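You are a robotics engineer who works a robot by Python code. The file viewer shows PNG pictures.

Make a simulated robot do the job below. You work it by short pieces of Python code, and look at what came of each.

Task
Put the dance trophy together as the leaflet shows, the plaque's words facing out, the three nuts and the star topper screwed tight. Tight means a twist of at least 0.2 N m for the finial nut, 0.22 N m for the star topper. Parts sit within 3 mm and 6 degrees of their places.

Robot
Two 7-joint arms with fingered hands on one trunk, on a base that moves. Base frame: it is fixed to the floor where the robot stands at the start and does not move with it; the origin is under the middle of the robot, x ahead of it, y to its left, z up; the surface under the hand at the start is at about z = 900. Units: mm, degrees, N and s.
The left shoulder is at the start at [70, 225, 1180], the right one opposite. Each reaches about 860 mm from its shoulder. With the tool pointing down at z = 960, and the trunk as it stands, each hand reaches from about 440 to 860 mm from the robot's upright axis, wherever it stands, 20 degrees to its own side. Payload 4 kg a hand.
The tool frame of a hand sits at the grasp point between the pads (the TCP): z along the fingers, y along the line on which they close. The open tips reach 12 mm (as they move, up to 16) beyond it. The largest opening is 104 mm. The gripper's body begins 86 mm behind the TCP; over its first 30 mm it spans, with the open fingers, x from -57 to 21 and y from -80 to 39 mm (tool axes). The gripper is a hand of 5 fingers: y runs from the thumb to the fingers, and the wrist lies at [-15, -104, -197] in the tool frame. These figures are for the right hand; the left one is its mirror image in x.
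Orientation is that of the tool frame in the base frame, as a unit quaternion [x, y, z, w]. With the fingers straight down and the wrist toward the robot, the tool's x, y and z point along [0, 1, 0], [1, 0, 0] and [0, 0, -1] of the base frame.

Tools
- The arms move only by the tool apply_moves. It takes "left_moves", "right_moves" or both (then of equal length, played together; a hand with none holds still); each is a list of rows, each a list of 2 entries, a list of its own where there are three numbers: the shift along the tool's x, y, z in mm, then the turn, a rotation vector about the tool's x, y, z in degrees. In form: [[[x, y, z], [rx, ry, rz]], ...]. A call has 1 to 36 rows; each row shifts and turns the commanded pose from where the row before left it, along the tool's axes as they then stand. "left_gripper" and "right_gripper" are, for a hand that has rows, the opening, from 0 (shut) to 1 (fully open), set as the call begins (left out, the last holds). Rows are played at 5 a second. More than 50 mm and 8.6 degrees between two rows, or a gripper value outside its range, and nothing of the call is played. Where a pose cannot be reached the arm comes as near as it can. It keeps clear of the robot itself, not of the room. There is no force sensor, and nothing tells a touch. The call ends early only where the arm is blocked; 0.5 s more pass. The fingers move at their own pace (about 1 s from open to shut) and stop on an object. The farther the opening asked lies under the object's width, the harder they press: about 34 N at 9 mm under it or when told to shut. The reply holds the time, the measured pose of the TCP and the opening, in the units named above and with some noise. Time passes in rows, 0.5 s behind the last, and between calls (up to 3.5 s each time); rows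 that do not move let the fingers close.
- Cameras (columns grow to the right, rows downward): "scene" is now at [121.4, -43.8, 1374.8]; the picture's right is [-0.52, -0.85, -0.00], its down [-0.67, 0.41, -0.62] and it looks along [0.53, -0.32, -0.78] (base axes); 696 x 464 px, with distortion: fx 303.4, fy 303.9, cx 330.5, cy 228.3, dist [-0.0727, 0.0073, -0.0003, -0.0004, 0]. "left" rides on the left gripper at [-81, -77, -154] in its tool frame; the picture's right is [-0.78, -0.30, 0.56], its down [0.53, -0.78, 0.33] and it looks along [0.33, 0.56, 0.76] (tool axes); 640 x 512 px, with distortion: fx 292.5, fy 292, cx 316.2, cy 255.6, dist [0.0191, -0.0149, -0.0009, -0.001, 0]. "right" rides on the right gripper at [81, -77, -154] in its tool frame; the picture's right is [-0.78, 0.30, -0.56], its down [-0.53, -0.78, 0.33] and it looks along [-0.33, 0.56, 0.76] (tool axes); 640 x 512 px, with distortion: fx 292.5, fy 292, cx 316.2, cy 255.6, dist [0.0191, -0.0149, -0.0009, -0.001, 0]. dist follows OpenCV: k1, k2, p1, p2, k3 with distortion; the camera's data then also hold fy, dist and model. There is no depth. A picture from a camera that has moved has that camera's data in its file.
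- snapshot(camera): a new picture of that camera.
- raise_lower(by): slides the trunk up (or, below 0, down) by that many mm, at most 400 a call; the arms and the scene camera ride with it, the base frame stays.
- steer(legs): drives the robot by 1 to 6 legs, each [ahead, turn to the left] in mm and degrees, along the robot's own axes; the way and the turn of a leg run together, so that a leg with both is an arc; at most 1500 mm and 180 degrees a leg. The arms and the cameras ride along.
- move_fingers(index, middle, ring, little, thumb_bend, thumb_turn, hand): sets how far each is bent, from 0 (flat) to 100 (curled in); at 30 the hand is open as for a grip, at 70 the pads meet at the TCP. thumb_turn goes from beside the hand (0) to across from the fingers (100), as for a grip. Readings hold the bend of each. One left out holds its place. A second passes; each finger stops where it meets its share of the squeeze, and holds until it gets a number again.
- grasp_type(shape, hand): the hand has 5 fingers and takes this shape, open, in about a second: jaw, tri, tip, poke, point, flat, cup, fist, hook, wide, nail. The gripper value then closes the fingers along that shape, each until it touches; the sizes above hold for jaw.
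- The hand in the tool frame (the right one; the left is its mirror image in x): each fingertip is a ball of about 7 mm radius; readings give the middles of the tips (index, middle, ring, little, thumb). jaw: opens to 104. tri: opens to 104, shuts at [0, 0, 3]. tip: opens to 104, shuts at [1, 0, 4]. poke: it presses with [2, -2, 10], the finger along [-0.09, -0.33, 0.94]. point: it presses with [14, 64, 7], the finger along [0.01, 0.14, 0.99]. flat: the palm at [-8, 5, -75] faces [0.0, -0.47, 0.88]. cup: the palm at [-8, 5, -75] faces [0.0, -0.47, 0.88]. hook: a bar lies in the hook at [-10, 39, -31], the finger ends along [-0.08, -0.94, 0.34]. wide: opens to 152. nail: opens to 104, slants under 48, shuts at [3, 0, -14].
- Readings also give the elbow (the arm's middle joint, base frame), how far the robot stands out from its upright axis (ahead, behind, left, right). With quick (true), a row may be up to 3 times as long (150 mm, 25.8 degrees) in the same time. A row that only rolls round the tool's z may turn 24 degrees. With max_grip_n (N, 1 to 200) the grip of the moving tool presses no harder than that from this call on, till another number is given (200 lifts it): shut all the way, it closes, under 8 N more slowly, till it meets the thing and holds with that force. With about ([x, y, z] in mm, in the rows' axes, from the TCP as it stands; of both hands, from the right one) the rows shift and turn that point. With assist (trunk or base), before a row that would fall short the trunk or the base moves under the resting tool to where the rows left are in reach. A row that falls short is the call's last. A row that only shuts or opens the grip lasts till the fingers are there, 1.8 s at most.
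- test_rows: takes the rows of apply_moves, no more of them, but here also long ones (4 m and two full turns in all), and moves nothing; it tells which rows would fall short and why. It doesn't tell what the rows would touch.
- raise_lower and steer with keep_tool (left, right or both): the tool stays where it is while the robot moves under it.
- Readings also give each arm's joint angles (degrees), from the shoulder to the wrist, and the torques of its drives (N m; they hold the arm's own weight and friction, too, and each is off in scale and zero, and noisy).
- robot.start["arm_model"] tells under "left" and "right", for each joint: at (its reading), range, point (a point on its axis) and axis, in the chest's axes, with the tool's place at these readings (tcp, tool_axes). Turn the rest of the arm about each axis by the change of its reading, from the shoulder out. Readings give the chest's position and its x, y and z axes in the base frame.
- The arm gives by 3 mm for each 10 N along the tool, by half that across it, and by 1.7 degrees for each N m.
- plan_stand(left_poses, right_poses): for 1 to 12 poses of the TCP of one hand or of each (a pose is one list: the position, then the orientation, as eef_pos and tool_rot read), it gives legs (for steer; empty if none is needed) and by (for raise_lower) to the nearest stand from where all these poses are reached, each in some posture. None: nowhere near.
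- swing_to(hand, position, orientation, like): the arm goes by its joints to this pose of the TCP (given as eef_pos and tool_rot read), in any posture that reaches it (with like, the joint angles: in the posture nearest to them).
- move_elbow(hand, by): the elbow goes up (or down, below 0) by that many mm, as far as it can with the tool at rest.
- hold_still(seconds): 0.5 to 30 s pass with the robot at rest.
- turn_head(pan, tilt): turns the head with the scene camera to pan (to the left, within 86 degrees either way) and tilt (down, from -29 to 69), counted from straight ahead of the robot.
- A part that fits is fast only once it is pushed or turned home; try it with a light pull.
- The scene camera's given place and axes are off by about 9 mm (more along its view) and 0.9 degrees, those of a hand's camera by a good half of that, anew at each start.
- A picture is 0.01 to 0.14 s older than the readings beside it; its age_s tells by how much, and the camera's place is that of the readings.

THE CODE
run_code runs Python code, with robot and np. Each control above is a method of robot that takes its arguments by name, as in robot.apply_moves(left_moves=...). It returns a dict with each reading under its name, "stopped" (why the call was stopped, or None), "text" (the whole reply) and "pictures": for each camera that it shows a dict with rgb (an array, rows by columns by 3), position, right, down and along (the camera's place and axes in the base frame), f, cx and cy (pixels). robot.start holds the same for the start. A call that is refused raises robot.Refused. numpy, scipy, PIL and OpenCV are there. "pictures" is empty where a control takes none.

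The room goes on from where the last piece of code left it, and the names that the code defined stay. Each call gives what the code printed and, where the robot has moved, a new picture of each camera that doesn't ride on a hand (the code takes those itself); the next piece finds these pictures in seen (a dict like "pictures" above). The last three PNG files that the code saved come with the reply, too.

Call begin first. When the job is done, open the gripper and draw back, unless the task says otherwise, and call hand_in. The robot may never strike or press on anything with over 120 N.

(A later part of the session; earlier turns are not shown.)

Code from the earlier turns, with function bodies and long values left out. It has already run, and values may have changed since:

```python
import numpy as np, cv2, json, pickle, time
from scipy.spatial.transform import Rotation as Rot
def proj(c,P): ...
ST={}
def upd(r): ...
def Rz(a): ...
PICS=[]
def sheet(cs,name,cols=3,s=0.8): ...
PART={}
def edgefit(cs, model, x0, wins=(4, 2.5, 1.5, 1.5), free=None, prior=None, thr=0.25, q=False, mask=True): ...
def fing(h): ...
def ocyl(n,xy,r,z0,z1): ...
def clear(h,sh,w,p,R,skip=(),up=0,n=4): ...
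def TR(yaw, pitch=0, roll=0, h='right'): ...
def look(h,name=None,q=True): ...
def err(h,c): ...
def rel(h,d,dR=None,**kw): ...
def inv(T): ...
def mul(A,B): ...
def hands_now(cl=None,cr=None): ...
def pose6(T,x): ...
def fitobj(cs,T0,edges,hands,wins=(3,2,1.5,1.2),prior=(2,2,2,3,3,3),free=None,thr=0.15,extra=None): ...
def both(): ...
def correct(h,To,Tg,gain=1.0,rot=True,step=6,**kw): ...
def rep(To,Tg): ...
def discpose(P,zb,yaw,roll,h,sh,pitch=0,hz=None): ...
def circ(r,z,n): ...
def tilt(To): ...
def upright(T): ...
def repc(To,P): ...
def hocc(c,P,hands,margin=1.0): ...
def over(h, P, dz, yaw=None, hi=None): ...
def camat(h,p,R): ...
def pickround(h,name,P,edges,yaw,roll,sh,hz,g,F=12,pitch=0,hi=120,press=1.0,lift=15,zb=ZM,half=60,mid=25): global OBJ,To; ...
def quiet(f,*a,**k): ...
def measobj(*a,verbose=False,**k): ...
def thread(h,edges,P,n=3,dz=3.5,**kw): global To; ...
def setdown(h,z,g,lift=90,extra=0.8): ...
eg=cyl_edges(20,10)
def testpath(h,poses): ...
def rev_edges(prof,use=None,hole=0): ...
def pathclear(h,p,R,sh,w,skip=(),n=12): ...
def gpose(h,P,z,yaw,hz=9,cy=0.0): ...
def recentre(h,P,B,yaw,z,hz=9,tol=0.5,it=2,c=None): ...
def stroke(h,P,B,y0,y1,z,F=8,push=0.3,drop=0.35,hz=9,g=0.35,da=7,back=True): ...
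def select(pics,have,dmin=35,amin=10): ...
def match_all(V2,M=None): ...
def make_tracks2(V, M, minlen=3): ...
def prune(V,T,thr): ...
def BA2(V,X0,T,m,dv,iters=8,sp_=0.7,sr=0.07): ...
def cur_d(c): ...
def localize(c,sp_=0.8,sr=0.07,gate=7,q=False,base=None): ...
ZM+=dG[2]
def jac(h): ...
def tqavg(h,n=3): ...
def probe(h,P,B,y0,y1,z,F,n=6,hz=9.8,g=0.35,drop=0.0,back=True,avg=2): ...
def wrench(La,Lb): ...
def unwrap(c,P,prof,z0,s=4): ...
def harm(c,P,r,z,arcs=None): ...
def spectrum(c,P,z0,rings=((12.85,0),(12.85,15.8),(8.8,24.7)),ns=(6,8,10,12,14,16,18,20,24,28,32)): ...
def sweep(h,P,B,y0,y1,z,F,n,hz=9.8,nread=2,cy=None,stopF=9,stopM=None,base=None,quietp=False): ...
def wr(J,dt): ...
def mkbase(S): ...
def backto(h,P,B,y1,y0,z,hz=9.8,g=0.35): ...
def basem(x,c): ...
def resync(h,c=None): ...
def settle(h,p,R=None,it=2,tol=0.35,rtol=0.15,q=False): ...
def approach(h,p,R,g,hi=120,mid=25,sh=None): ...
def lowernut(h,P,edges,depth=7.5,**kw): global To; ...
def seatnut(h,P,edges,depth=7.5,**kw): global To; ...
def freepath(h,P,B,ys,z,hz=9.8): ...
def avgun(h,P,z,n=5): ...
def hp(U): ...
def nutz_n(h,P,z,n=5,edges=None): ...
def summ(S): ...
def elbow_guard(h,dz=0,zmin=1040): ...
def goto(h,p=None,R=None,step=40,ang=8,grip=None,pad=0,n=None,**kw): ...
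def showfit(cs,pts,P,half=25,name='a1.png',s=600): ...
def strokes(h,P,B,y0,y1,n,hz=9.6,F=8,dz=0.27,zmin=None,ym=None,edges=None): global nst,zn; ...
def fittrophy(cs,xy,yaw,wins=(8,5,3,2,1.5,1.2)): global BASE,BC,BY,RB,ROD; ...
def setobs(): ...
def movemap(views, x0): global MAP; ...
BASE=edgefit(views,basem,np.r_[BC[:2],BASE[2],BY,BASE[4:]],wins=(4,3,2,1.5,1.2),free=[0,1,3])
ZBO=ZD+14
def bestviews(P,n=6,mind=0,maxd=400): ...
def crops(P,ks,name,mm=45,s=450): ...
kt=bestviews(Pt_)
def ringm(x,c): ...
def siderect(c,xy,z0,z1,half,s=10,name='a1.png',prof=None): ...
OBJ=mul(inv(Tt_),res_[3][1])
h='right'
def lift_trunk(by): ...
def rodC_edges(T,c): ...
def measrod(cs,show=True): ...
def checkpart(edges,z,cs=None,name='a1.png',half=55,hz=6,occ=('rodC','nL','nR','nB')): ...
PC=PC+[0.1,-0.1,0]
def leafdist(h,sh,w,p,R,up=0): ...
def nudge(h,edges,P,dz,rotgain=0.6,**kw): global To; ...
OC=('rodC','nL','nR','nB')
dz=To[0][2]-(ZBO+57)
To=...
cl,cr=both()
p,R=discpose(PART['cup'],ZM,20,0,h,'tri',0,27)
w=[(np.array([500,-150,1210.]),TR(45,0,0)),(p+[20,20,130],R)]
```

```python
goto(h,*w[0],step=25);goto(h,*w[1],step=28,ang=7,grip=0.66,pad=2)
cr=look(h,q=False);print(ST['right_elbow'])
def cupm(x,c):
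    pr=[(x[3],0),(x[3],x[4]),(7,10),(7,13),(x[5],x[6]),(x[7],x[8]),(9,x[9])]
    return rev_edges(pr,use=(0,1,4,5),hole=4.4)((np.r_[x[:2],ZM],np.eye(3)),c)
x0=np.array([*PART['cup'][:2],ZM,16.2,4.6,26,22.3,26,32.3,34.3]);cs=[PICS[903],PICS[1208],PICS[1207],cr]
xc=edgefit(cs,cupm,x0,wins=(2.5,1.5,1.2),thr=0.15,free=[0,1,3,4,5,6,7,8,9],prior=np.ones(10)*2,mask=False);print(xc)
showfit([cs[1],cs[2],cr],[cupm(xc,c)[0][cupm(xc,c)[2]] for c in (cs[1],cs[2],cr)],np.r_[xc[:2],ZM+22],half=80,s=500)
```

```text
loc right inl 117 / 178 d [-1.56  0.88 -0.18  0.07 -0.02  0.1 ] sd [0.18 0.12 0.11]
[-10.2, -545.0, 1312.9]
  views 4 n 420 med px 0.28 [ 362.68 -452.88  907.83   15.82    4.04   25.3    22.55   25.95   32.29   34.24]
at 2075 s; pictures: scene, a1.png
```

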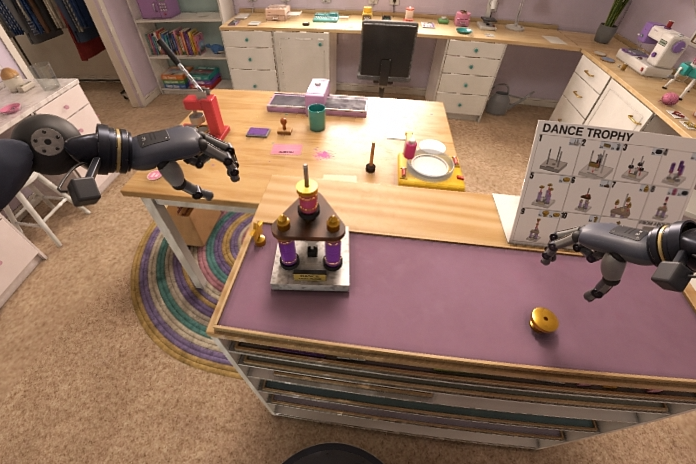

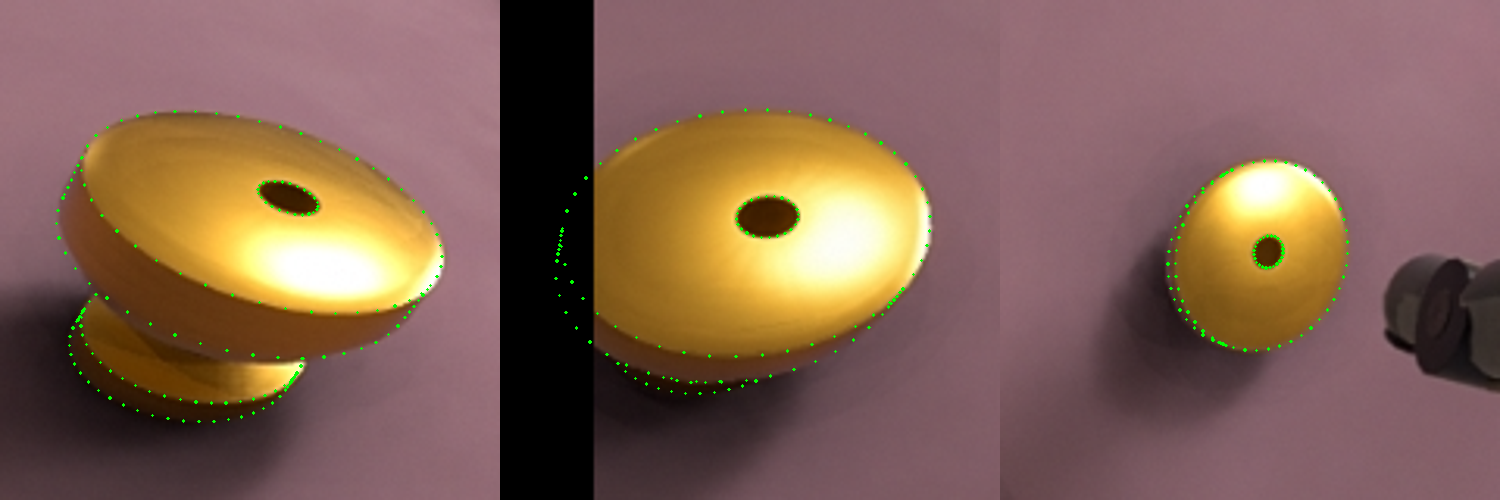

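```python
CP=[(15.9,0),(15.9,4.1),(7,10),(7,13),(25.3,22.6),(25.95,32.3),(9,34.2)]
ec=rev_edges(CP,use=(0,1,4,5),hole=4.4);PART['cup']=np.r_[xc[:2],942]
pickround('right','cup',PART['cup'],ec,20,0,'tri',28,0.66,F=11,hi=70,half=70);print(ST['right_elbow'],ST['right_joint angles'])
```

```text
clear [(48.2, 'rimN', 'thumb', 0), (146.3, 'rimF', 'mid', 0), (164.9, 'leaflet', 'mid', 0)]
resync right (array([-0.9 , -1.69,  0.7 ]), array([-0.38,  0.07,  0.1 ]))
  settle [ 0.81  0.18 -0.34] [-0.09 -0.04 -0.11]
  settle [ 0.94 -0.49 -0.66] [-0.05 -0.05 -0.1 ]
  last [-0.86 -0.6  -3.19]
  at [0.31 0.5  1.02]
  at [-0.3   0.07 -0.15]
tri w 42.4 [54.0, 55.0, 100.0, 100.0, 52.0, 100.0] [[9.0, 27.5, 4.3], [-9.1, 27.5, 3.7], [-24.7, -5.5, -65.9], [-35.1, -7.2, -68.3], [0.3, -31.8, 2.6]]
tri w 42.6 [54.0, 55.0, 100.0, 100.0, 53.0, 100.0] [[9.2, 28.2, 3.4], [-9.1, 27.5, 3.7], [-24.9, -3.9, -66.0], [-36.8, -5.4, -71.4], [0.3, -31.8, 2.6]]
  off [-0.18 -1.92 13.27] tilt [-1.4   1.89]
[-2.17 -0.62 32.94]
[5.9, -552.5, 1313.0] [68.9, 105.2, -101.1, 117.1, 88.9, -23.1, -13.1]
at 2084 s; pictures: scene, a0.png
```

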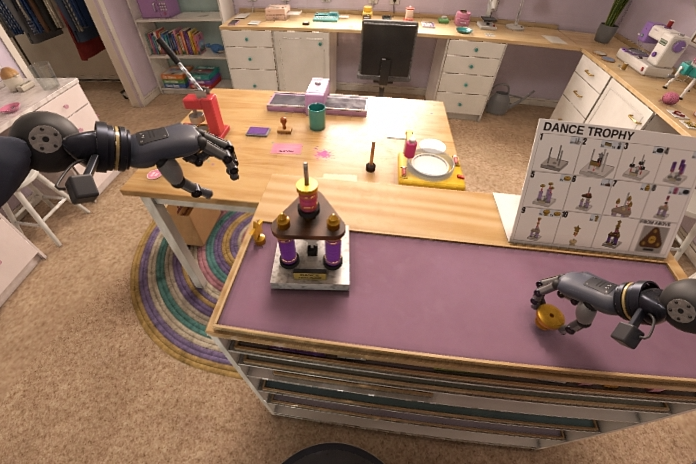

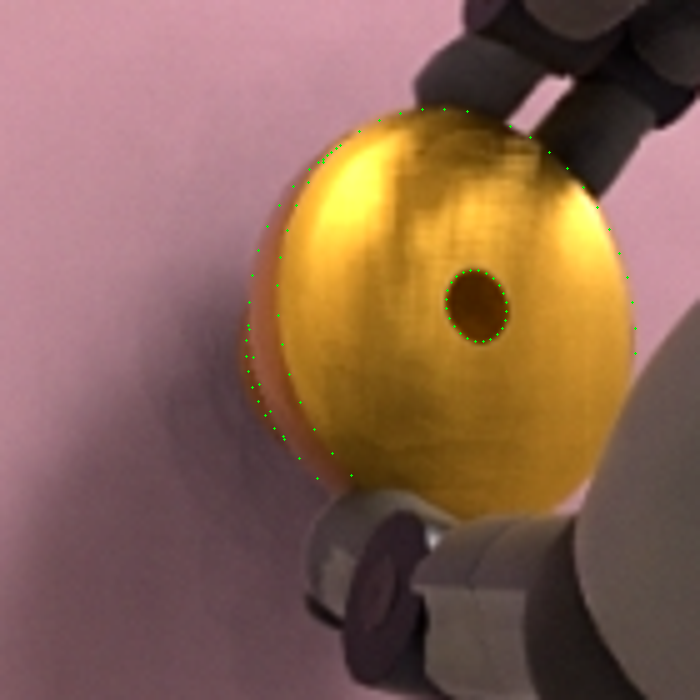

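```python
rel(h,[0,0,40],step=12)
w=[over(h,np.array([430,-330,1100.]),0,30),over(h,np.array([510,-140,1208.]),0,48),over(h,PC,26,55),over(h,PC,14,55)]
testpath(h,w)
for i,(p,R) in enumerate(w):
    r=goto(h,p,R,step=22 if i<3 else 6,ang=6,pad=2 if i==3 else 0)
    if r['stopped']:break
OC=('nL','nR','nB')
To=measobj(h,ec,half=62,occ=OC,wins=(4,2.5,1.5,1.2),more=[PC+circ(3,0,12)[0]],verbose=True);repc(To,PC);print(OBJ[0],ST['right_joint angles']);fing(h)
x=quiet(fitobj,[cl],(PC,np.eye(3)),rodC_edges,hands_now(cl,cr),wins=(2.5,1.5,1.2),free=[0,1,2],prior=(1,1,1,1,1,1))[1];print(x[:3])
```

```text
8 ['every row is in reach']
  views 2 n 211 med px 0.18 sd [0.1  0.15 0.07 0.26 0.2  1.44]
  in-hand change [-2.75  0.76  1.93  1.27  2.43  1.38]
  off [-0.75  0.17 18.28] tilt [ 2.68 -1.21]
[ 0.6  -1.6  31.15] [93.5, 23.8, -72.8, 85.0, 89.4, -72.6, 7.9]
tri w 41.9 [54.0, 55.0, 100.0, 100.0, 54.0, 100.0] [[8.5, 27.6, 3.5], [-9.2, 27.1, 4.4], [-24.9, -3.9, -66.0], [-36.8, -5.4, -71.4], [-0.4, -32.3, 2.6]]
[ 0.19 -0.26 -0.22]
at 2093 s; pictures: scene, a0.png
```

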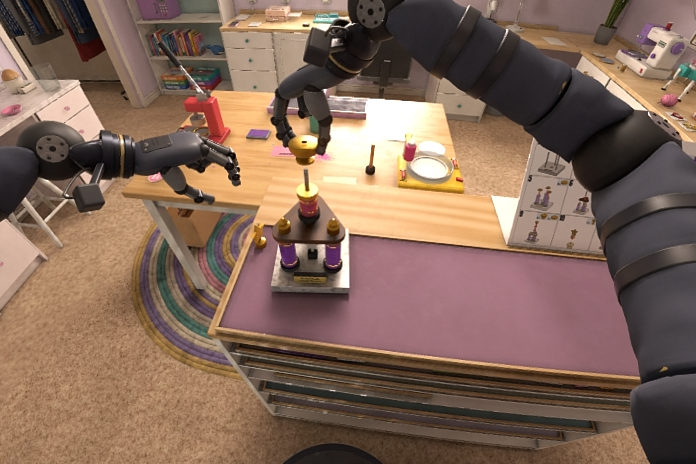

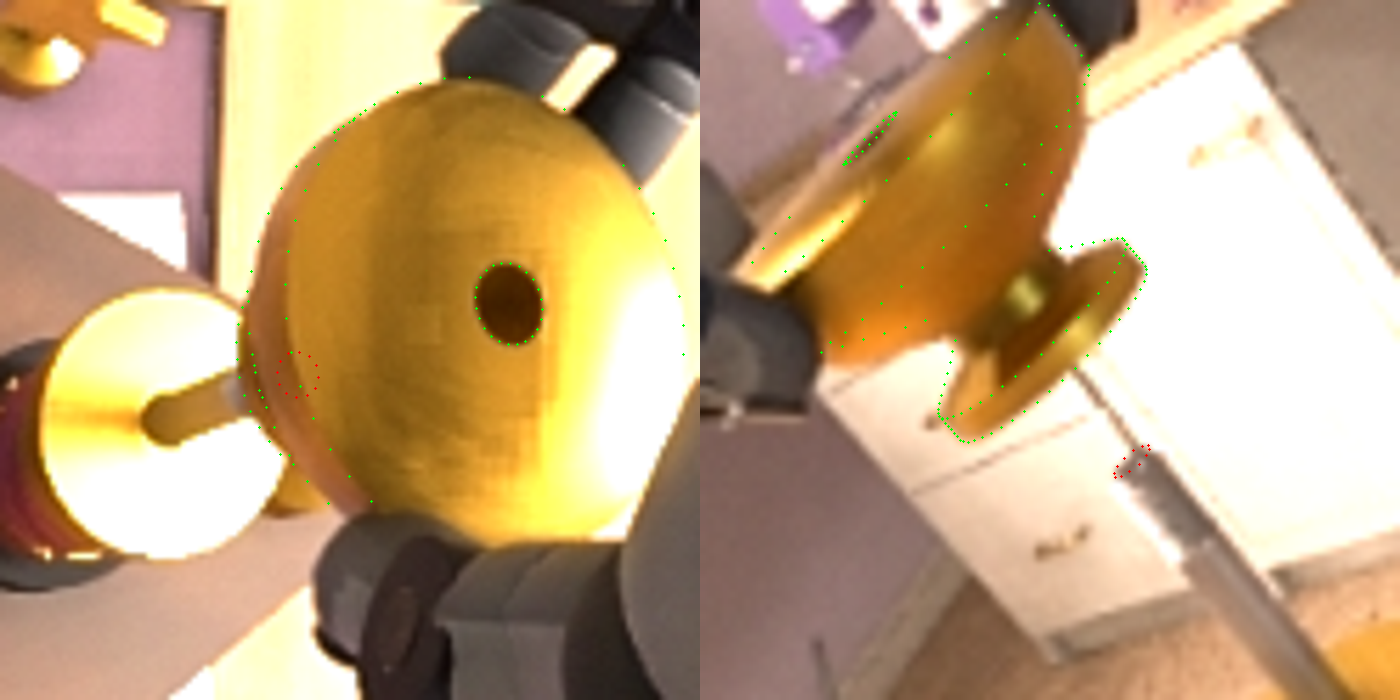

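```python
def cprof(x): return [(x[0],0),(x[0],x[1]),(x[2],x[3]),(x[2],x[4]),(x[5],17.5),(x[6],24),(x[7],x[8]),(9,x[9])]
q0=np.array([15.9,4.1,7,9.5,12,18.5,24.7,25.95,32.3,34.2]);Th=To;Ts=(np.r_[xc[:2],ZM],np.eye(3));stand=[PICS[903],PICS[1208],PICS[1207]]
hn=hands_now(cl,cr);cache={}
def cupm2(x,c):
    T_=Ts if any(c is s for s in stand) else pose6(Th,x[10:])
    P_,Tn,v=rev_edges(cprof(x),use=(0,1,5,6),hole=4.4)(T_,c)
    if id(c) not in cache:
        v2=np.ones(len(P_),bool) if T_ is Ts else ~hocc(c,P_,hn)
        el=np.degrees(np.arcsin((c['position']-T_[0])[2]/np.linalg.norm(c['position']-T_[0])))
        ring=np.abs(((P_-T_[0])@T_[1])[:,2]-24)<0.01
        cache[id(c)]=v2&~(ring&(el<42))
    return P_,Tn,v&cache[id(c)]
xq=edgefit(stand+[cl,cr],cupm2,np.r_[q0,np.zeros(6)],wins=(2.5,1.5,1.2),thr=0.15,prior=np.r_[np.ones(10)*1.5,2,2,2,3,3,1],mask=False);print(xq)
showfit([stand[1],cl,cr],[cupm2(xq,c)[0][cupm2(xq,c)[2]] for c in (stand[1],cl,cr)],To[0]+[0,0,18],half=62,s=650)
print(pose6(Th,xq[10:])[0]-PC,tilt(pose6(Th,xq[10:])))
```

```text
Traceback (most recent call last):
  File "code184", line 13, in <module>
    xq=edgefit(stand+[cl,cr],cupm2,np.r_[q0,np.zeros(6)],wins=(2.5,1.5,1.2),thr=0.15,prior=np.r_[np.ones(10)*1.5,2,2,2,3,3,1],mask=False);print(xq)
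  File "code16", line 20, in edgefit
    s_=least_squares(res,x[free],loss='cauchy',f_scale=max(0.3,w/5),x_scale=1.0);x[free]=s_.x
  File "code16", line 17, in res
    r=[((proj(c,model(z,c)[0][ok])-e)*n).sum(1) for c,ok,e,n in E]
                ~~~~~^^^^^
  File "code184", line 12, in cupm2
    return P_,Tn,v&cache[id(c)]
                 ~^~~~~~~~~~~~~
ValueError: operands could not be broadcast together with shapes (264,) (276,)
at 2093 s; pictures: none, as the robot has not moved
```

```python
cache={}
xq=edgefit(stand+[cl,cr],cupm2,np.r_[q0,np.zeros(6)],wins=(2.5,1.5,1.2),thr=0.15,prior=np.r_[np.ones(10)*1.0,2,2,2,3,3,1],free=[0,2,5,6,7,8,9,10,11,12,13,14],mask=False);print(xq)
showfit([cl,cr],[cupm2(xq,c)[0][cupm2(xq,c)[2]] for c in (cl,cr)],To[0]+[0,0,18],half=62,s=750)
print(pose6(Th,xq[10:])[0]-PC,tilt(pose6(Th,xq[10:])))
```

```text
views 5 n 543 med px 0.23 [15.83  4.1   5.47  9.5  12.   21.02 25.8  25.91 32.26 34.29 -0.02 -0.   -0.09  0.09  0.31  0.  ]
[-0.77  0.17 18.19] [ 2.99 -1.3 ]
at 2093 s; pictures: a1.png
```

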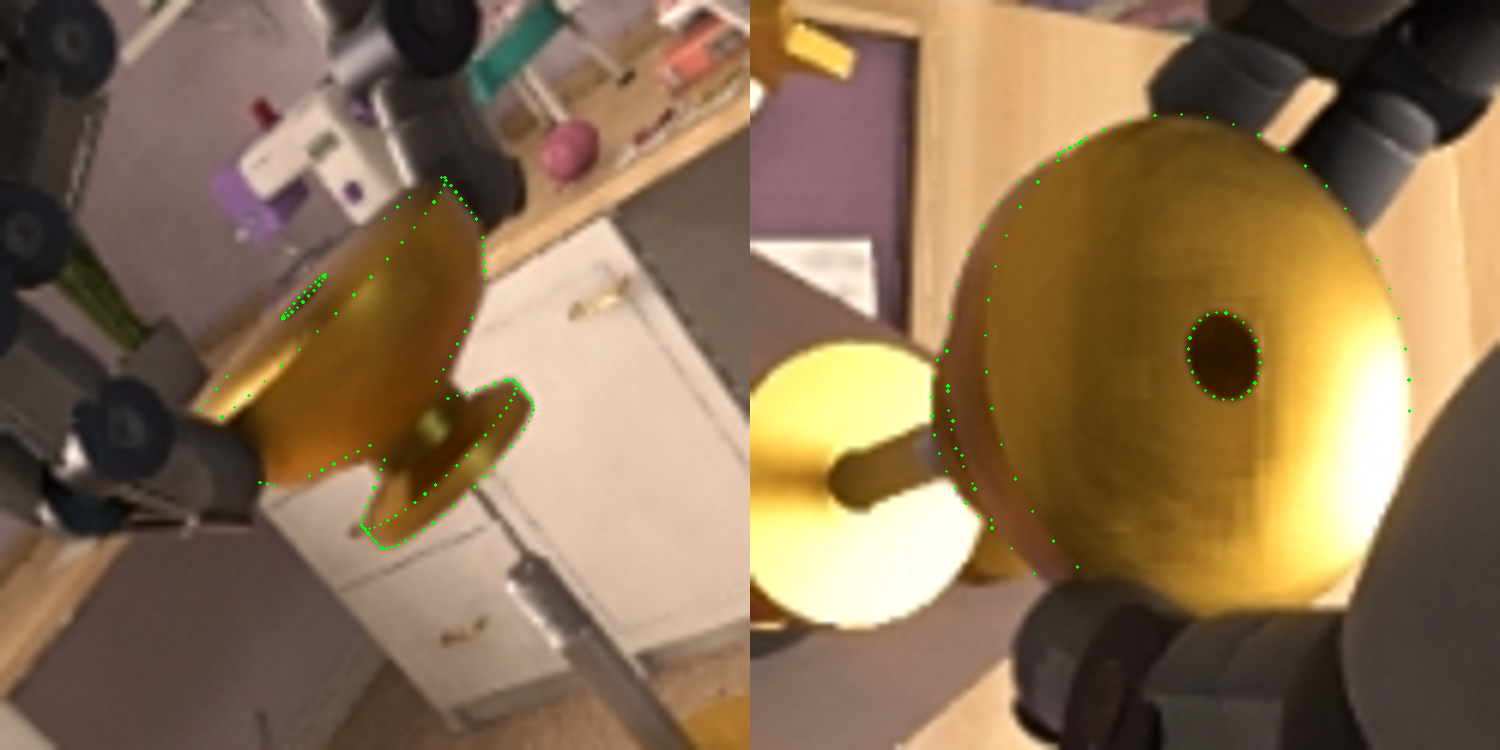

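```python
_ec=rev_edges(cprof(xq),use=(0,1,5,6),hole=4.4)
def ec(T_,c):
    P_,Tn,v=_ec(T_,c);d=c['position']-T_[0]
    if d[2]/np.linalg.norm(d)<0.66: v=v&~(np.abs(((P_-T_[0])@T_[1])[:,2]-24)<0.01)
    return P_,Tn,v
PC=PC+[0.1,0.15,0]
correct(h,To,(PC+[0,0,9],upright(To)))
To=measobj(h,ec,half=62,occ=OC,more=[PC+circ(3,0,12)[0]]);repc(To,PC)
T2_=measobj(h,ec,half=62,occ=OC,scene=True,upd_obj=False,name='a2.png',more=[PC+circ(3,0,12)[0]]);repc(T2_,PC)
if np.linalg.norm((T2_[0]-To[0])[:2])<0.6:
    ok=thread(h,ec,PC,half=62,occ=OC,dz=3);print(ok);fing(h)
```

```text
off [0.03 0.33 9.75] tilt [-0.02 -0.26]
  off [0.2  0.02 9.53] tilt [0.08 0.14]
  off [-0.77 -0.01  2.98] tilt [0.01 0.01]
  off [-0.23  0.19  2.18] tilt [0.05 0.08]
  off [ 0.41  0.47 -0.06] tilt [0.15 0.14]
    [0.37 0.37 1.05]
  off [-1.19 -0.22 -3.57] tilt [1.87 2.24]
    [ 0.77 -0.5   1.11]
  off [-1.    0.09 -6.53] tilt [2.1  1.93]
    [ 0.73 -0.41  1.34]
  off [ -0.94   0.64 -10.81] tilt [1.82 2.29]
    [0.54 0.15 0.07]
True
tri w 35.8 [56.0, 57.0, 100.0, 100.0, 56.0, 100.0] [[8.9, 25.0, 3.6], [-9.5, 24.2, 3.7], [-26.0, -4.3, -65.9], [-35.6, -5.9, -70.6], [-1.5, -27.4, 2.5]]
at 2099 s; pictures: scene, a2.png, a0.png
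```

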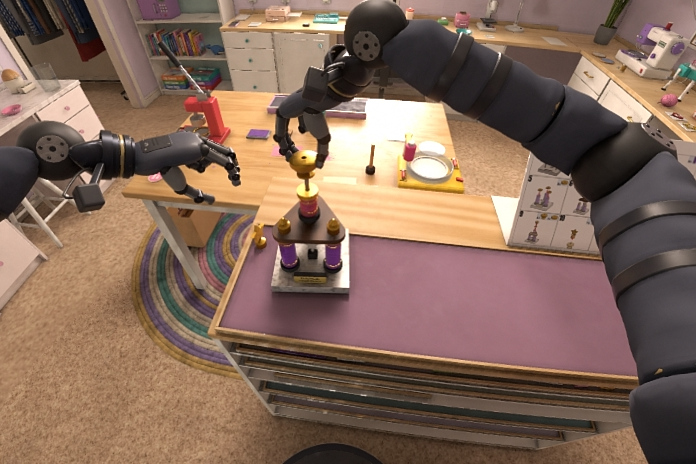

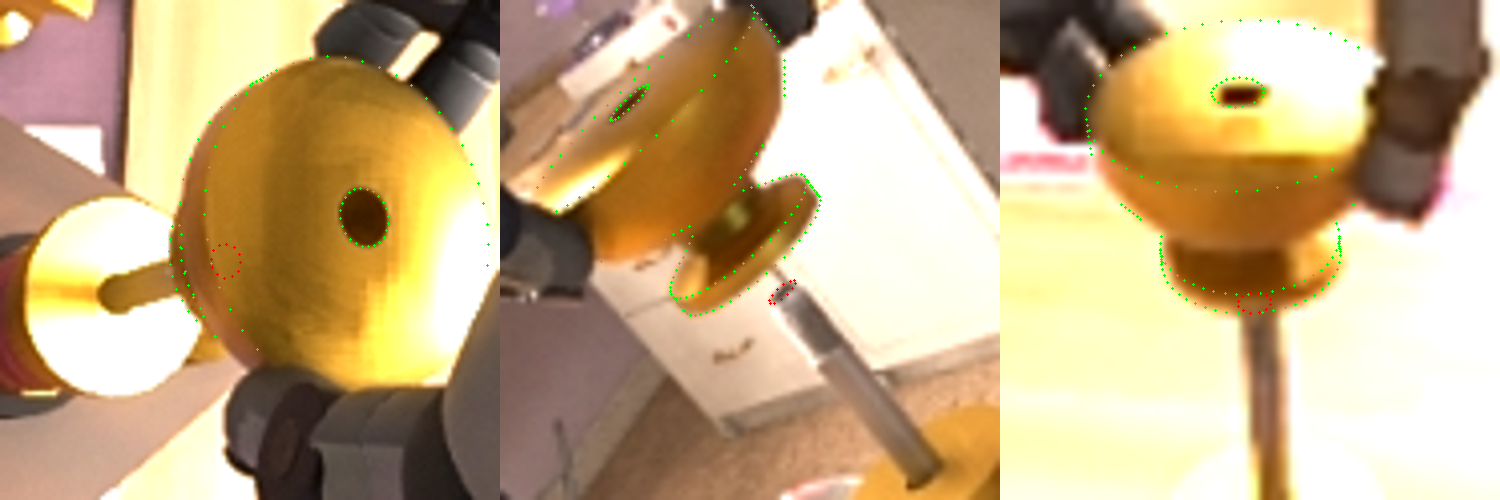

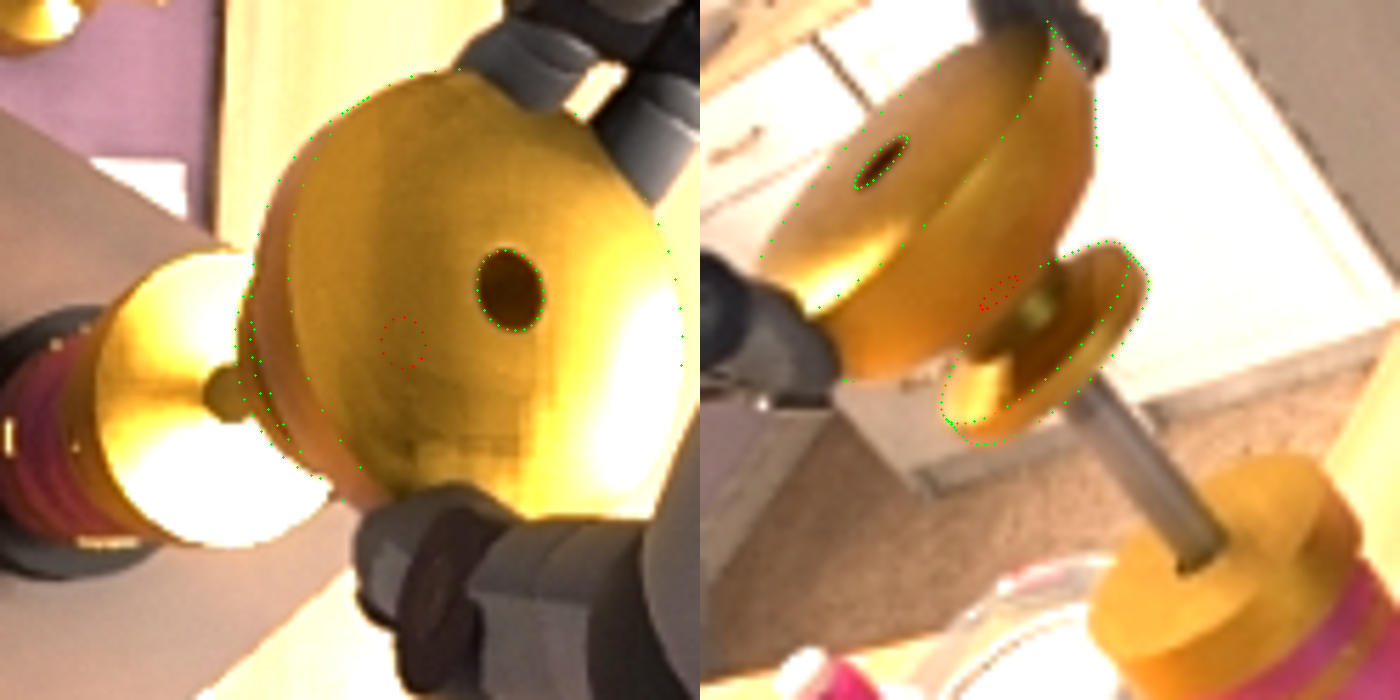

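```python
OC=('rodC','nL','nR','nB');ZCU=ZBO+67
for st in (7,10,12,12):
    off=(To[0]+To[1][:,2]*22-PC)[:2];rel(h,[-.7*off[0],-.7*off[1],-min(st,To[0][2]-ZCU-2.5)],step=3,pad=1)
    To=measobj(h,ec,half=62,occ=OC);repc(To,np.r_[PC[:2],ZCU]);e=err(h,cr)[0];print('   ',e,ST['right_gripper_width'],OBJ[0])
    if np.abs(tilt(To)).max()>5 or e[2]>3.5:print('CHECK');break
    if To[0][2]-ZCU<4:break
```

```text
off [-1.24  0.31 31.63] tilt [2.57 2.  ]
    [1.85 0.75 2.75] 35.7 [ 3.06 -2.78 31.58]
  off [-1.23 -0.16 21.06] tilt [2.5 1.9]
    [2.03 0.49 2.59] 35.5 [ 3.66 -2.57 31.98]
  off [-1.1  -0.48  9.54] tilt [1.75 2.08]
    [1.51 0.57 3.  ] 34.9 [ 3.28 -2.33 31.91]
  off [-0.87 -0.74  2.26] tilt [2.24 1.98]
    [1.68 0.56 2.82] 34.9 [ 3.45 -2.47 31.97]
at 2104 s; pictures: scene, a0.png
```

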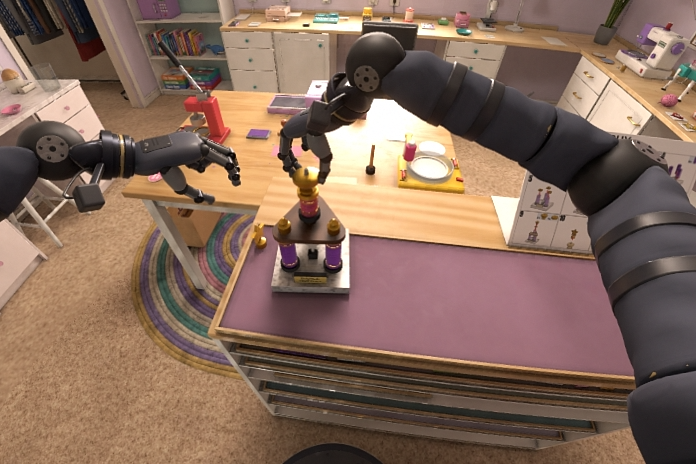

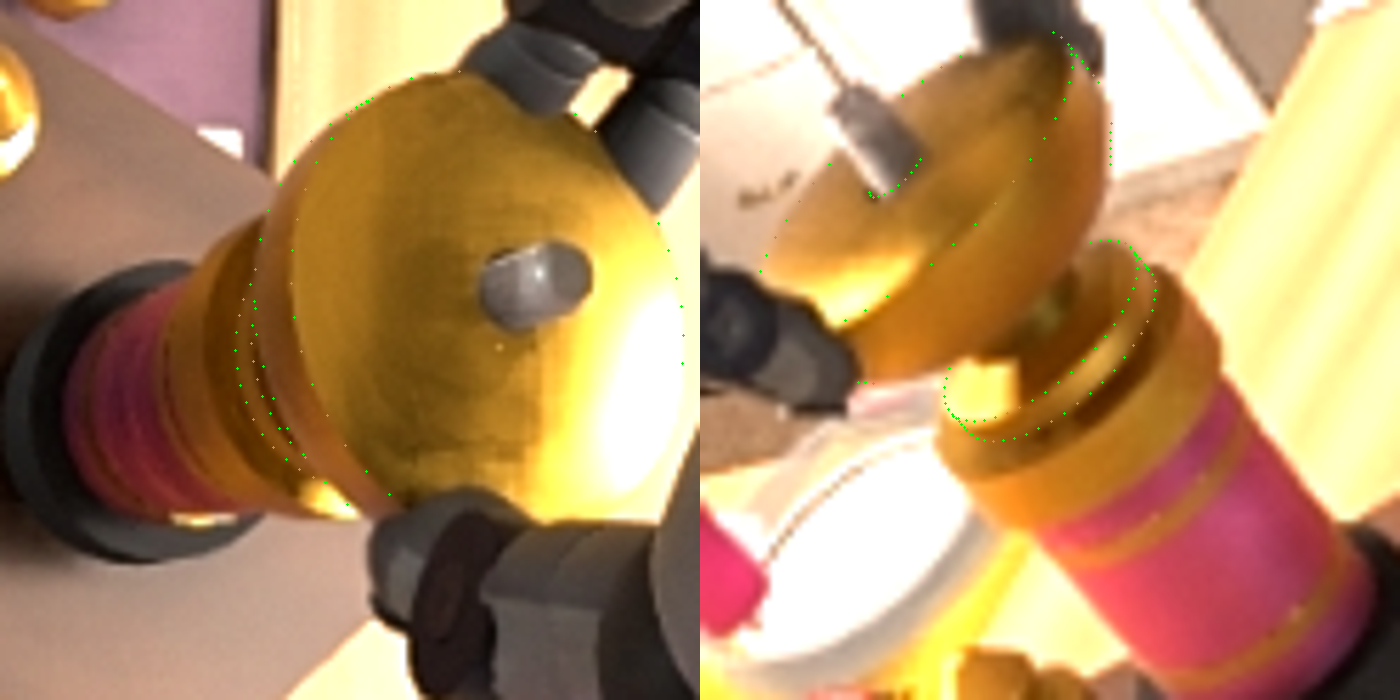

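```python
setdown(h,ZCU,0.66,lift=55,extra=0.2)
cl,cr=both();T_=checkpart(ec,ZCU,hz=22,half=62,name='a2.png');ocyl('cupC',PC,26,ZCU,ZCU+34.3)
resync(h,cr)
print(edgefit([cl,cr],basem,BASE,wins=(3,2,1.5,1.2),free=[0,1,3])-BASE)
# topper model
TV=[PICS[i] for d,i,az,el in kt];print([c['cam'] for c in TV])
im=[siderect(c,PART['topper'],ZM-15,ZM+90,40,s=7) for c in (PICS[214],PICS[243])];sheet(im,'a1.png',2,1)
```

```text
tri w 69.8 [43.0, 44.0, 95.0, 96.0, 43.0, 99.0] [[9.2, 41.1, 3.6], [-9.2, 40.6, 3.4], [-24.4, -6.8, -56.0], [-36.4, -7.8, -62.1], [0.0, -43.4, 4.3]]
  views 2 n 200 med px 0.2 sd [0.16 0.15 0.09 0.28 0.27 4.01]
part off [-0.31 -0.32 -0.49 -0.64 -0.13 -0.1 ]
resync right (array([2.19, 1.17, 3.61]), array([ 0.34,  0.1 , -0.02]))
  views 2 n 117 med px 0.19 [-0.57 -0.09  0.   -0.04  0.    0.  ]
['right', 'right', 'left', 'right', 'right', 'left']
at 2108 s; pictures: scene, a2.png, a1.png
```

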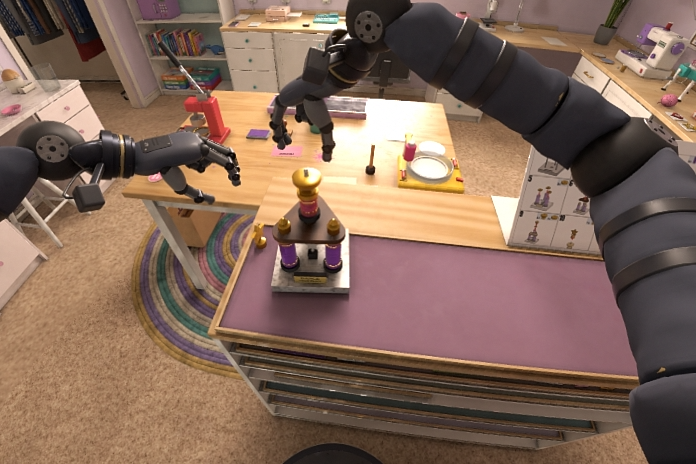

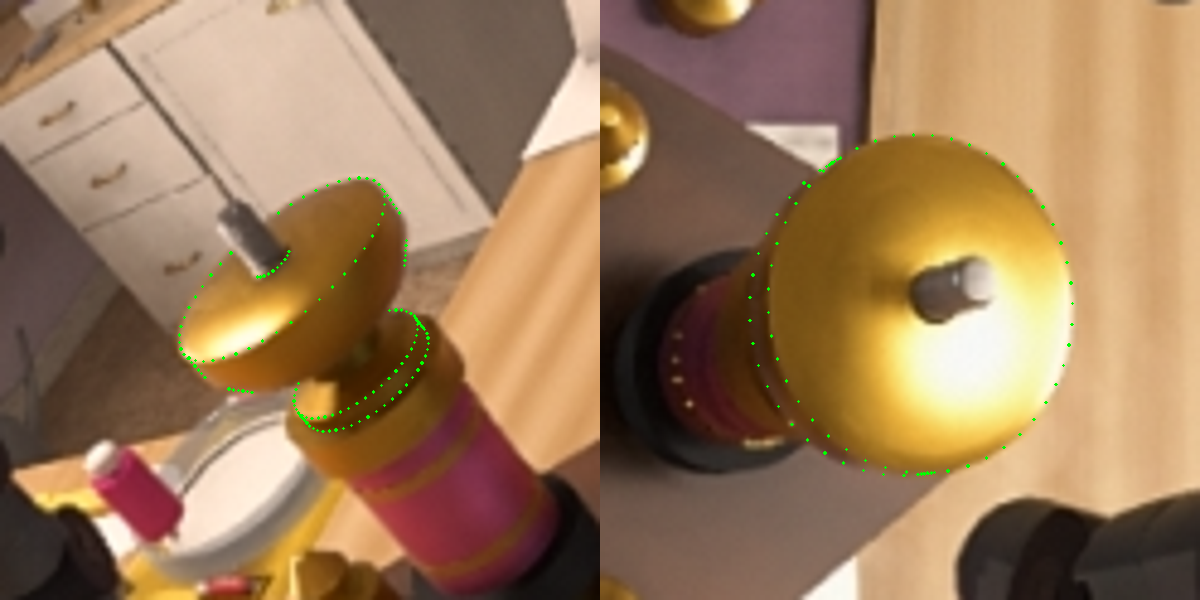

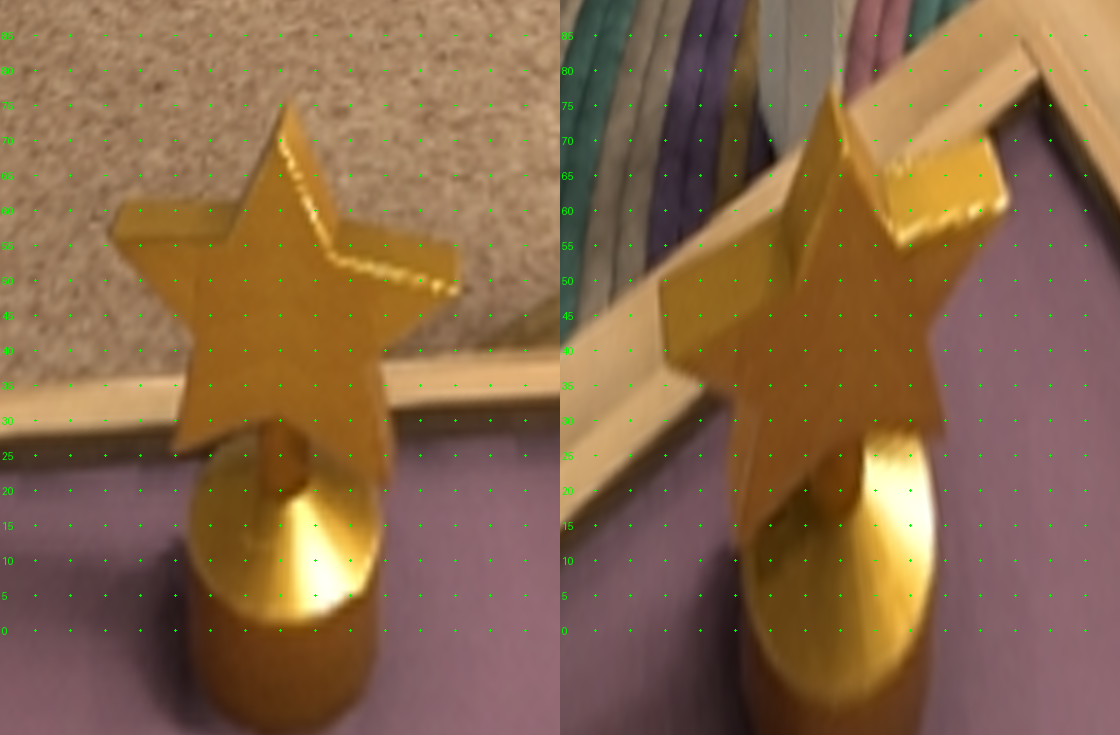

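```python
porC=np.array([548,-150,1190.]);RorC=TR(62,25,0,'right')
wp=np.array([560,-110,1225.]);print(pathclear('right',wp,TR(58,10),'tri',76));goto('right',wp,TR(58,10),step=20,grip=0.45)
goto('right',porC,RorC,step=20,pad=1);print(ST['right_elbow'])
h='left';resync(h);Pt0=np.r_[PART['topper'][:2],ZM]
cands=[(np.array([600,200,1090.]),TR(-80,15,0,h)),(np.array([660,190,1040.]),TR(-70,30,0,h)),(np.array([640,170,1060.]),TR(-115,0,0,h))]
testpath(h,cands+[gpose(h,Pt0,ZM,-120,47)])
for p,R in cands:
    cc=camat(h,p,R);uv=proj(cc,(Pt0+[0,0,40])[None]);print(cc['position'],uv,clear(h,'tri',44,p,R,n=2))
print(clear(h,'tri',40,*gpose(h,Pt0,ZM,-120,47),skip=('topper','topstar'),up=300))
```

```text
(34.3, 'rodC', 'index', 0)
[241.9, -501.1, 1244.3]
resync left (array([1.11, 0.75, 0.86]), array([ 0.02, -0.1 ,  0.1 ]))
10 ['every row is in reach']
[ 497.87  302.78 1215.99] [[368.38 313.71]] [(86.1, 'deck', 'index', 0), (97.2, 'nL', 'index', 0)]
[ 531.81  300.32 1130.91] [[425.44 308.37]] [(67.6, 'topstar', 'index', 0), (87.9, 'deck', 'index', 0)]
[ 599.8   279.55 1212.49] [[357.03 296.76]] [(49.3, 'deck', 'mid', 0), (63.1, 'topstar', 'index', 0)]
[(2.5, 'deck', 'mid', 60), (20.2, 'base', 'mid', 0), (32.3, 'rimL', 'thumb', 0), (39.1, 'mat', 'index', 0)]
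at 2111 s; pictures: scene
```

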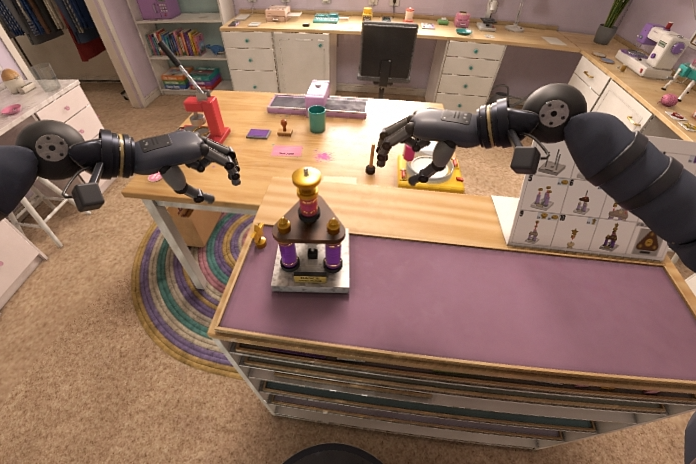

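```python
tv=[look(h)]
for p,R in cands:
    r=goto(h,p,R,step=22,ang=6,pad=2);print(ST['left_elbow'],ST['left_joint angles'])
    if r['stopped']:break
    tv.append(look(h,q=False))
def topper_edges(T,c,q=None):
    Ro_,Ri,th,zc,rb,hb=TQ if q is None else q
    p,R=T;cam=R.T@(c['position']-p)
    a=np.radians(90+36*np.arange(11));rr=np.where(np.arange(11)%2,Ri,Ro_);Vx=np.c_[rr*np.cos(a),zc+rr*np.sin(a)]
    P=[];Tn=[];vis=[]
    for i in range(10):
        d=Vx[i+1]-Vx[i];n=np.array([d[1],-d[0]]);sv=(cam[1:]-Vx[i])@n>0
        for sx in(-1,1):
            for t in np.linspace(.15,.85,5):
                P.append([sx*th/2,*(Vx[i]+t*d)]);Tn.append([0,*(d/np.linalg.norm(d))]);near=sx*cam[0]>th/2
                vis.append((near and (not sv or i in(0,1,8,9))) or (not near and sv))
    for i in (0,2,8):
        for t in(-.25,0,.25): P.append([t*th,*Vx[i]]);Tn.append([1,0,0]);vis.append(True)
    P=np.array(P);Tn=np.array(Tn,float);vis=np.array(vis)
    b=rev_edges([(rb,0),(rb,hb),(3.5,hb+6)],use=(0,1))((np.zeros(3),np.eye(3)),{'position':cam});nb=len(b[0])
    P=np.vstack([P,b[0]]);Tn=np.vstack([Tn,b[1]]);vis=np.r_[vis,b[2]]
    # hidden behind the star plate or stem
    D=cam-P;D/=np.linalg.norm(D,axis=1,keepdims=True);t=np.arange(1,80,0.7);Q=P[:,None,:]+D[:,None,:]*t[None,:,None]
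    u,v=Q[...,1],Q[...,2]-zc;an=np.abs((np.degrees(np.arctan2(u,v))+36)%72-36);r_=np.hypot(u,v);e=np.array([Ri*np.sin(np.radians(36)),Ri*np.cos(np.radians(36))-Ro_]);nrm=np.array([-e[1],e[0]])/np.linalg.norm(e)
    sd_=r_*np.sin(np.radians(an))*nrm[0]+(r_*np.cos(np.radians(an))-Ro_)*nrm[1]
    m=np.r_[np.full(len(P)-nb,-0.15),np.full(nb,1.0)][:,None]
    hid=((sd_<m)&(np.abs(Q[...,0])<th/2+m))|((np.hypot(Q[...,0],Q[...,1])<4.5)&(Q[...,2]>hb)&(Q[...,2]<zc-Ri)&(m>0))
    return P@R.T+p,Tn@R.T,vis&~hid.any(1)
TQ=np.array([26,11.7,6.5,47,13.7,16])
tm=lambda x,c:topper_edges((np.r_[x[:2],ZM],Rz(x[2])),c,x[3:])
cs=tv+[PICS[214],PICS[101]]
xt=edgefit(tv,tm,np.r_[Pt0[:2],60,TQ],wins=(4,3,2,1.5,1.2),thr=0.12,prior=[3,3,8,1,1,1,2,1,1]);print(xt)
showfit(cs,[tm(xt,c)[0][tm(xt,c)[2]] for c in cs],Pt0+[0,0,40],half=50,s=500)
```

```text
[297.9, 461.3, 1254.2] [78.6, 48.8, -79.0, 74.2, 128.9, -63.4, -67.0]
loc left inl 95 / 122 d [-0.78  1.27  0.54  0.09  0.04  0.01] sd [0.16 0.16 0.3 ]
[302.7, 434.1, 1197.5] [65.7, 42.3, -70.7, 59.9, 140.4, -54.7, -82.0]
loc left inl 45 / 65 d [ 0.19  0.96  0.56 -0.02  0.12 -0.03] sd [0.28 0.23 0.37]
[392.5, 307.9, 1272.3] [84.5, 16.9, -83.3, 29.4, 119.2, -96.0, -101.8]
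loc left inl 105 / 140 d [ 0.28  0.85 -0.7  -0.02 -0.04 -0.03] sd [0.13 0.17 0.34]
  views 4 n 542 med px 0.21 [632.28 133.88  62.9   26.39  12.7    7.7   46.95  13.67  15.57]
at 2117 s; pictures: scene, a1.png
```

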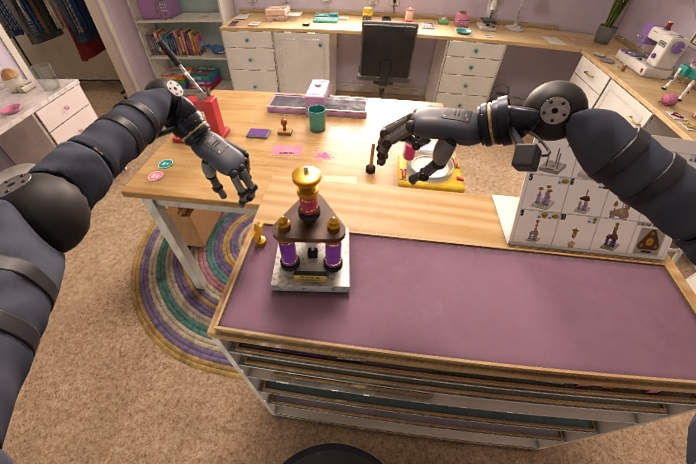

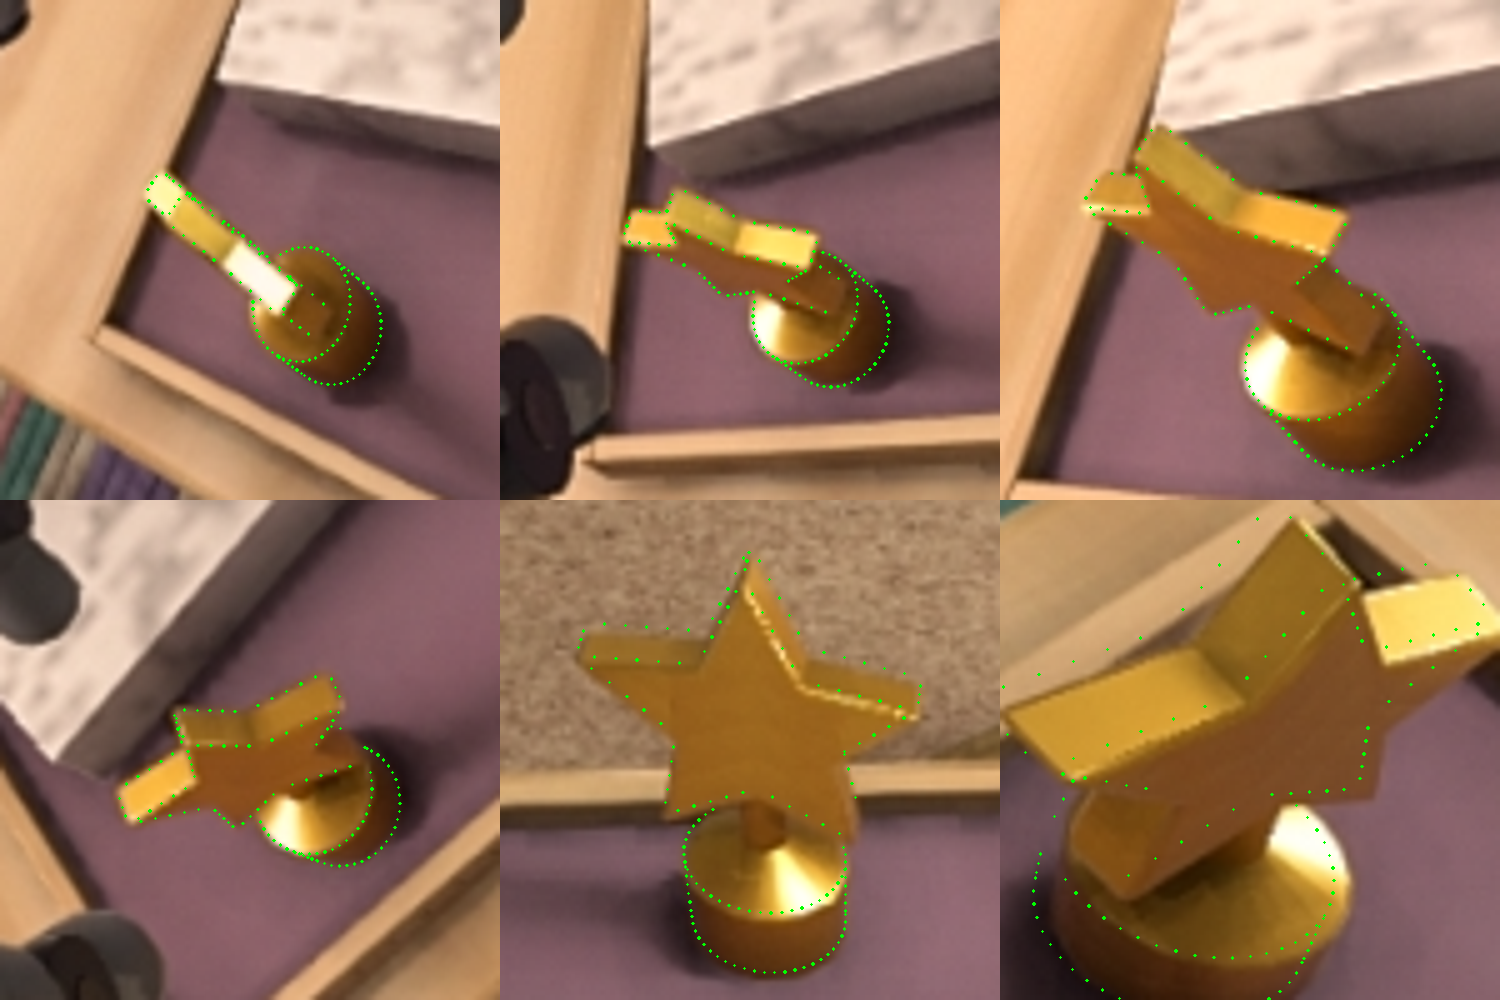

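```python
TQ=xt[3:].copy();TQ[2]=7.4;TT=(np.r_[xt[:2],ZM],Rz(xt[2]));et=topper_edges
def trunk_keep(by):
    z0=ST['chest position'][2];r=upd(robot.raise_lower(by=by,keep_tool='both'));print(r['stopped'],ST['chest position'][2]-z0,ST['left_elbow'],ST['right_elbow'])
    for k in ('left','right'): resync(k)
trunk_keep(-110)
h='left';yk=xt[2]-180
p,R=gpose(h,TT[0],ZM,yk,46.5);print(p,clear(h,'tri',36,p,R,skip=('topper','topstar','deck'),up=100))
c=approach(h,p,R,0.27,hi=75,mid=40);print(ST['left_elbow'],ST['left_joint angles']);fing(h)
OBJ=mul(inv(c['tool']),TT);OC=('rodC','nL','nR','nB','deck','cupC','pC')
To=measobj(h,et,obs=False,half=80,occ=OC,wins=(3,2,1.5,1.2),prior=(1,1,.3,.3,.3,2));rep(To,TT);print(OBJ[0])
```

```text
None -108.0 [390.6, 298.3, 1220.4] [265.8, -490.0, 1176.2]
resync left (array([ 0.28, -1.91,  0.93]), array([-0.16, -0.12, -0.25]))
resync right (array([-1.86, -0.31,  1.48]), array([-0.08, -0.15, -0.02]))
[632.28 133.88 957.83] [(22.0, 'base', 'mid', 0), (31.8, 'rimL', 'thumb', 0), (38.6, 'mat', 'index', 0), (43.9, 'gL', 'index', 50)]
resync left (array([ 0.05, -0.14, -0.16]), array([ 0.01,  0.  , -0.  ]))
  settle [0.14 1.57 0.5 ] [ 0.12  0.01 -0.33]
  settle [-0.76 -0.09 -0.1 ] [0.19 0.09 0.16]
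  last [-0.55 -0.59 -4.19]
  at [ 0.02 -0.74 -2.02]
[391.2, 298.1, 1168.3] [85.9, 15.7, -86.7, 33.7, 122.6, -94.0, -98.7]
tri w 28.7 [59.0, 59.0, 95.0, 96.0, 59.0, 100.0] [[-9.3, 20.7, 3.9], [9.3, 20.9, 3.6], [24.7, -7.2, -54.5], [37.2, -8.3, -61.7], [-0.1, -22.2, 2.9]]
obj err [-0.33 -0.19  0.04] rot [ 0.05 -0.01 -1.25]
[-0.51 -0.55 47.83]
at 2123 s; pictures: scene, a0.png
```

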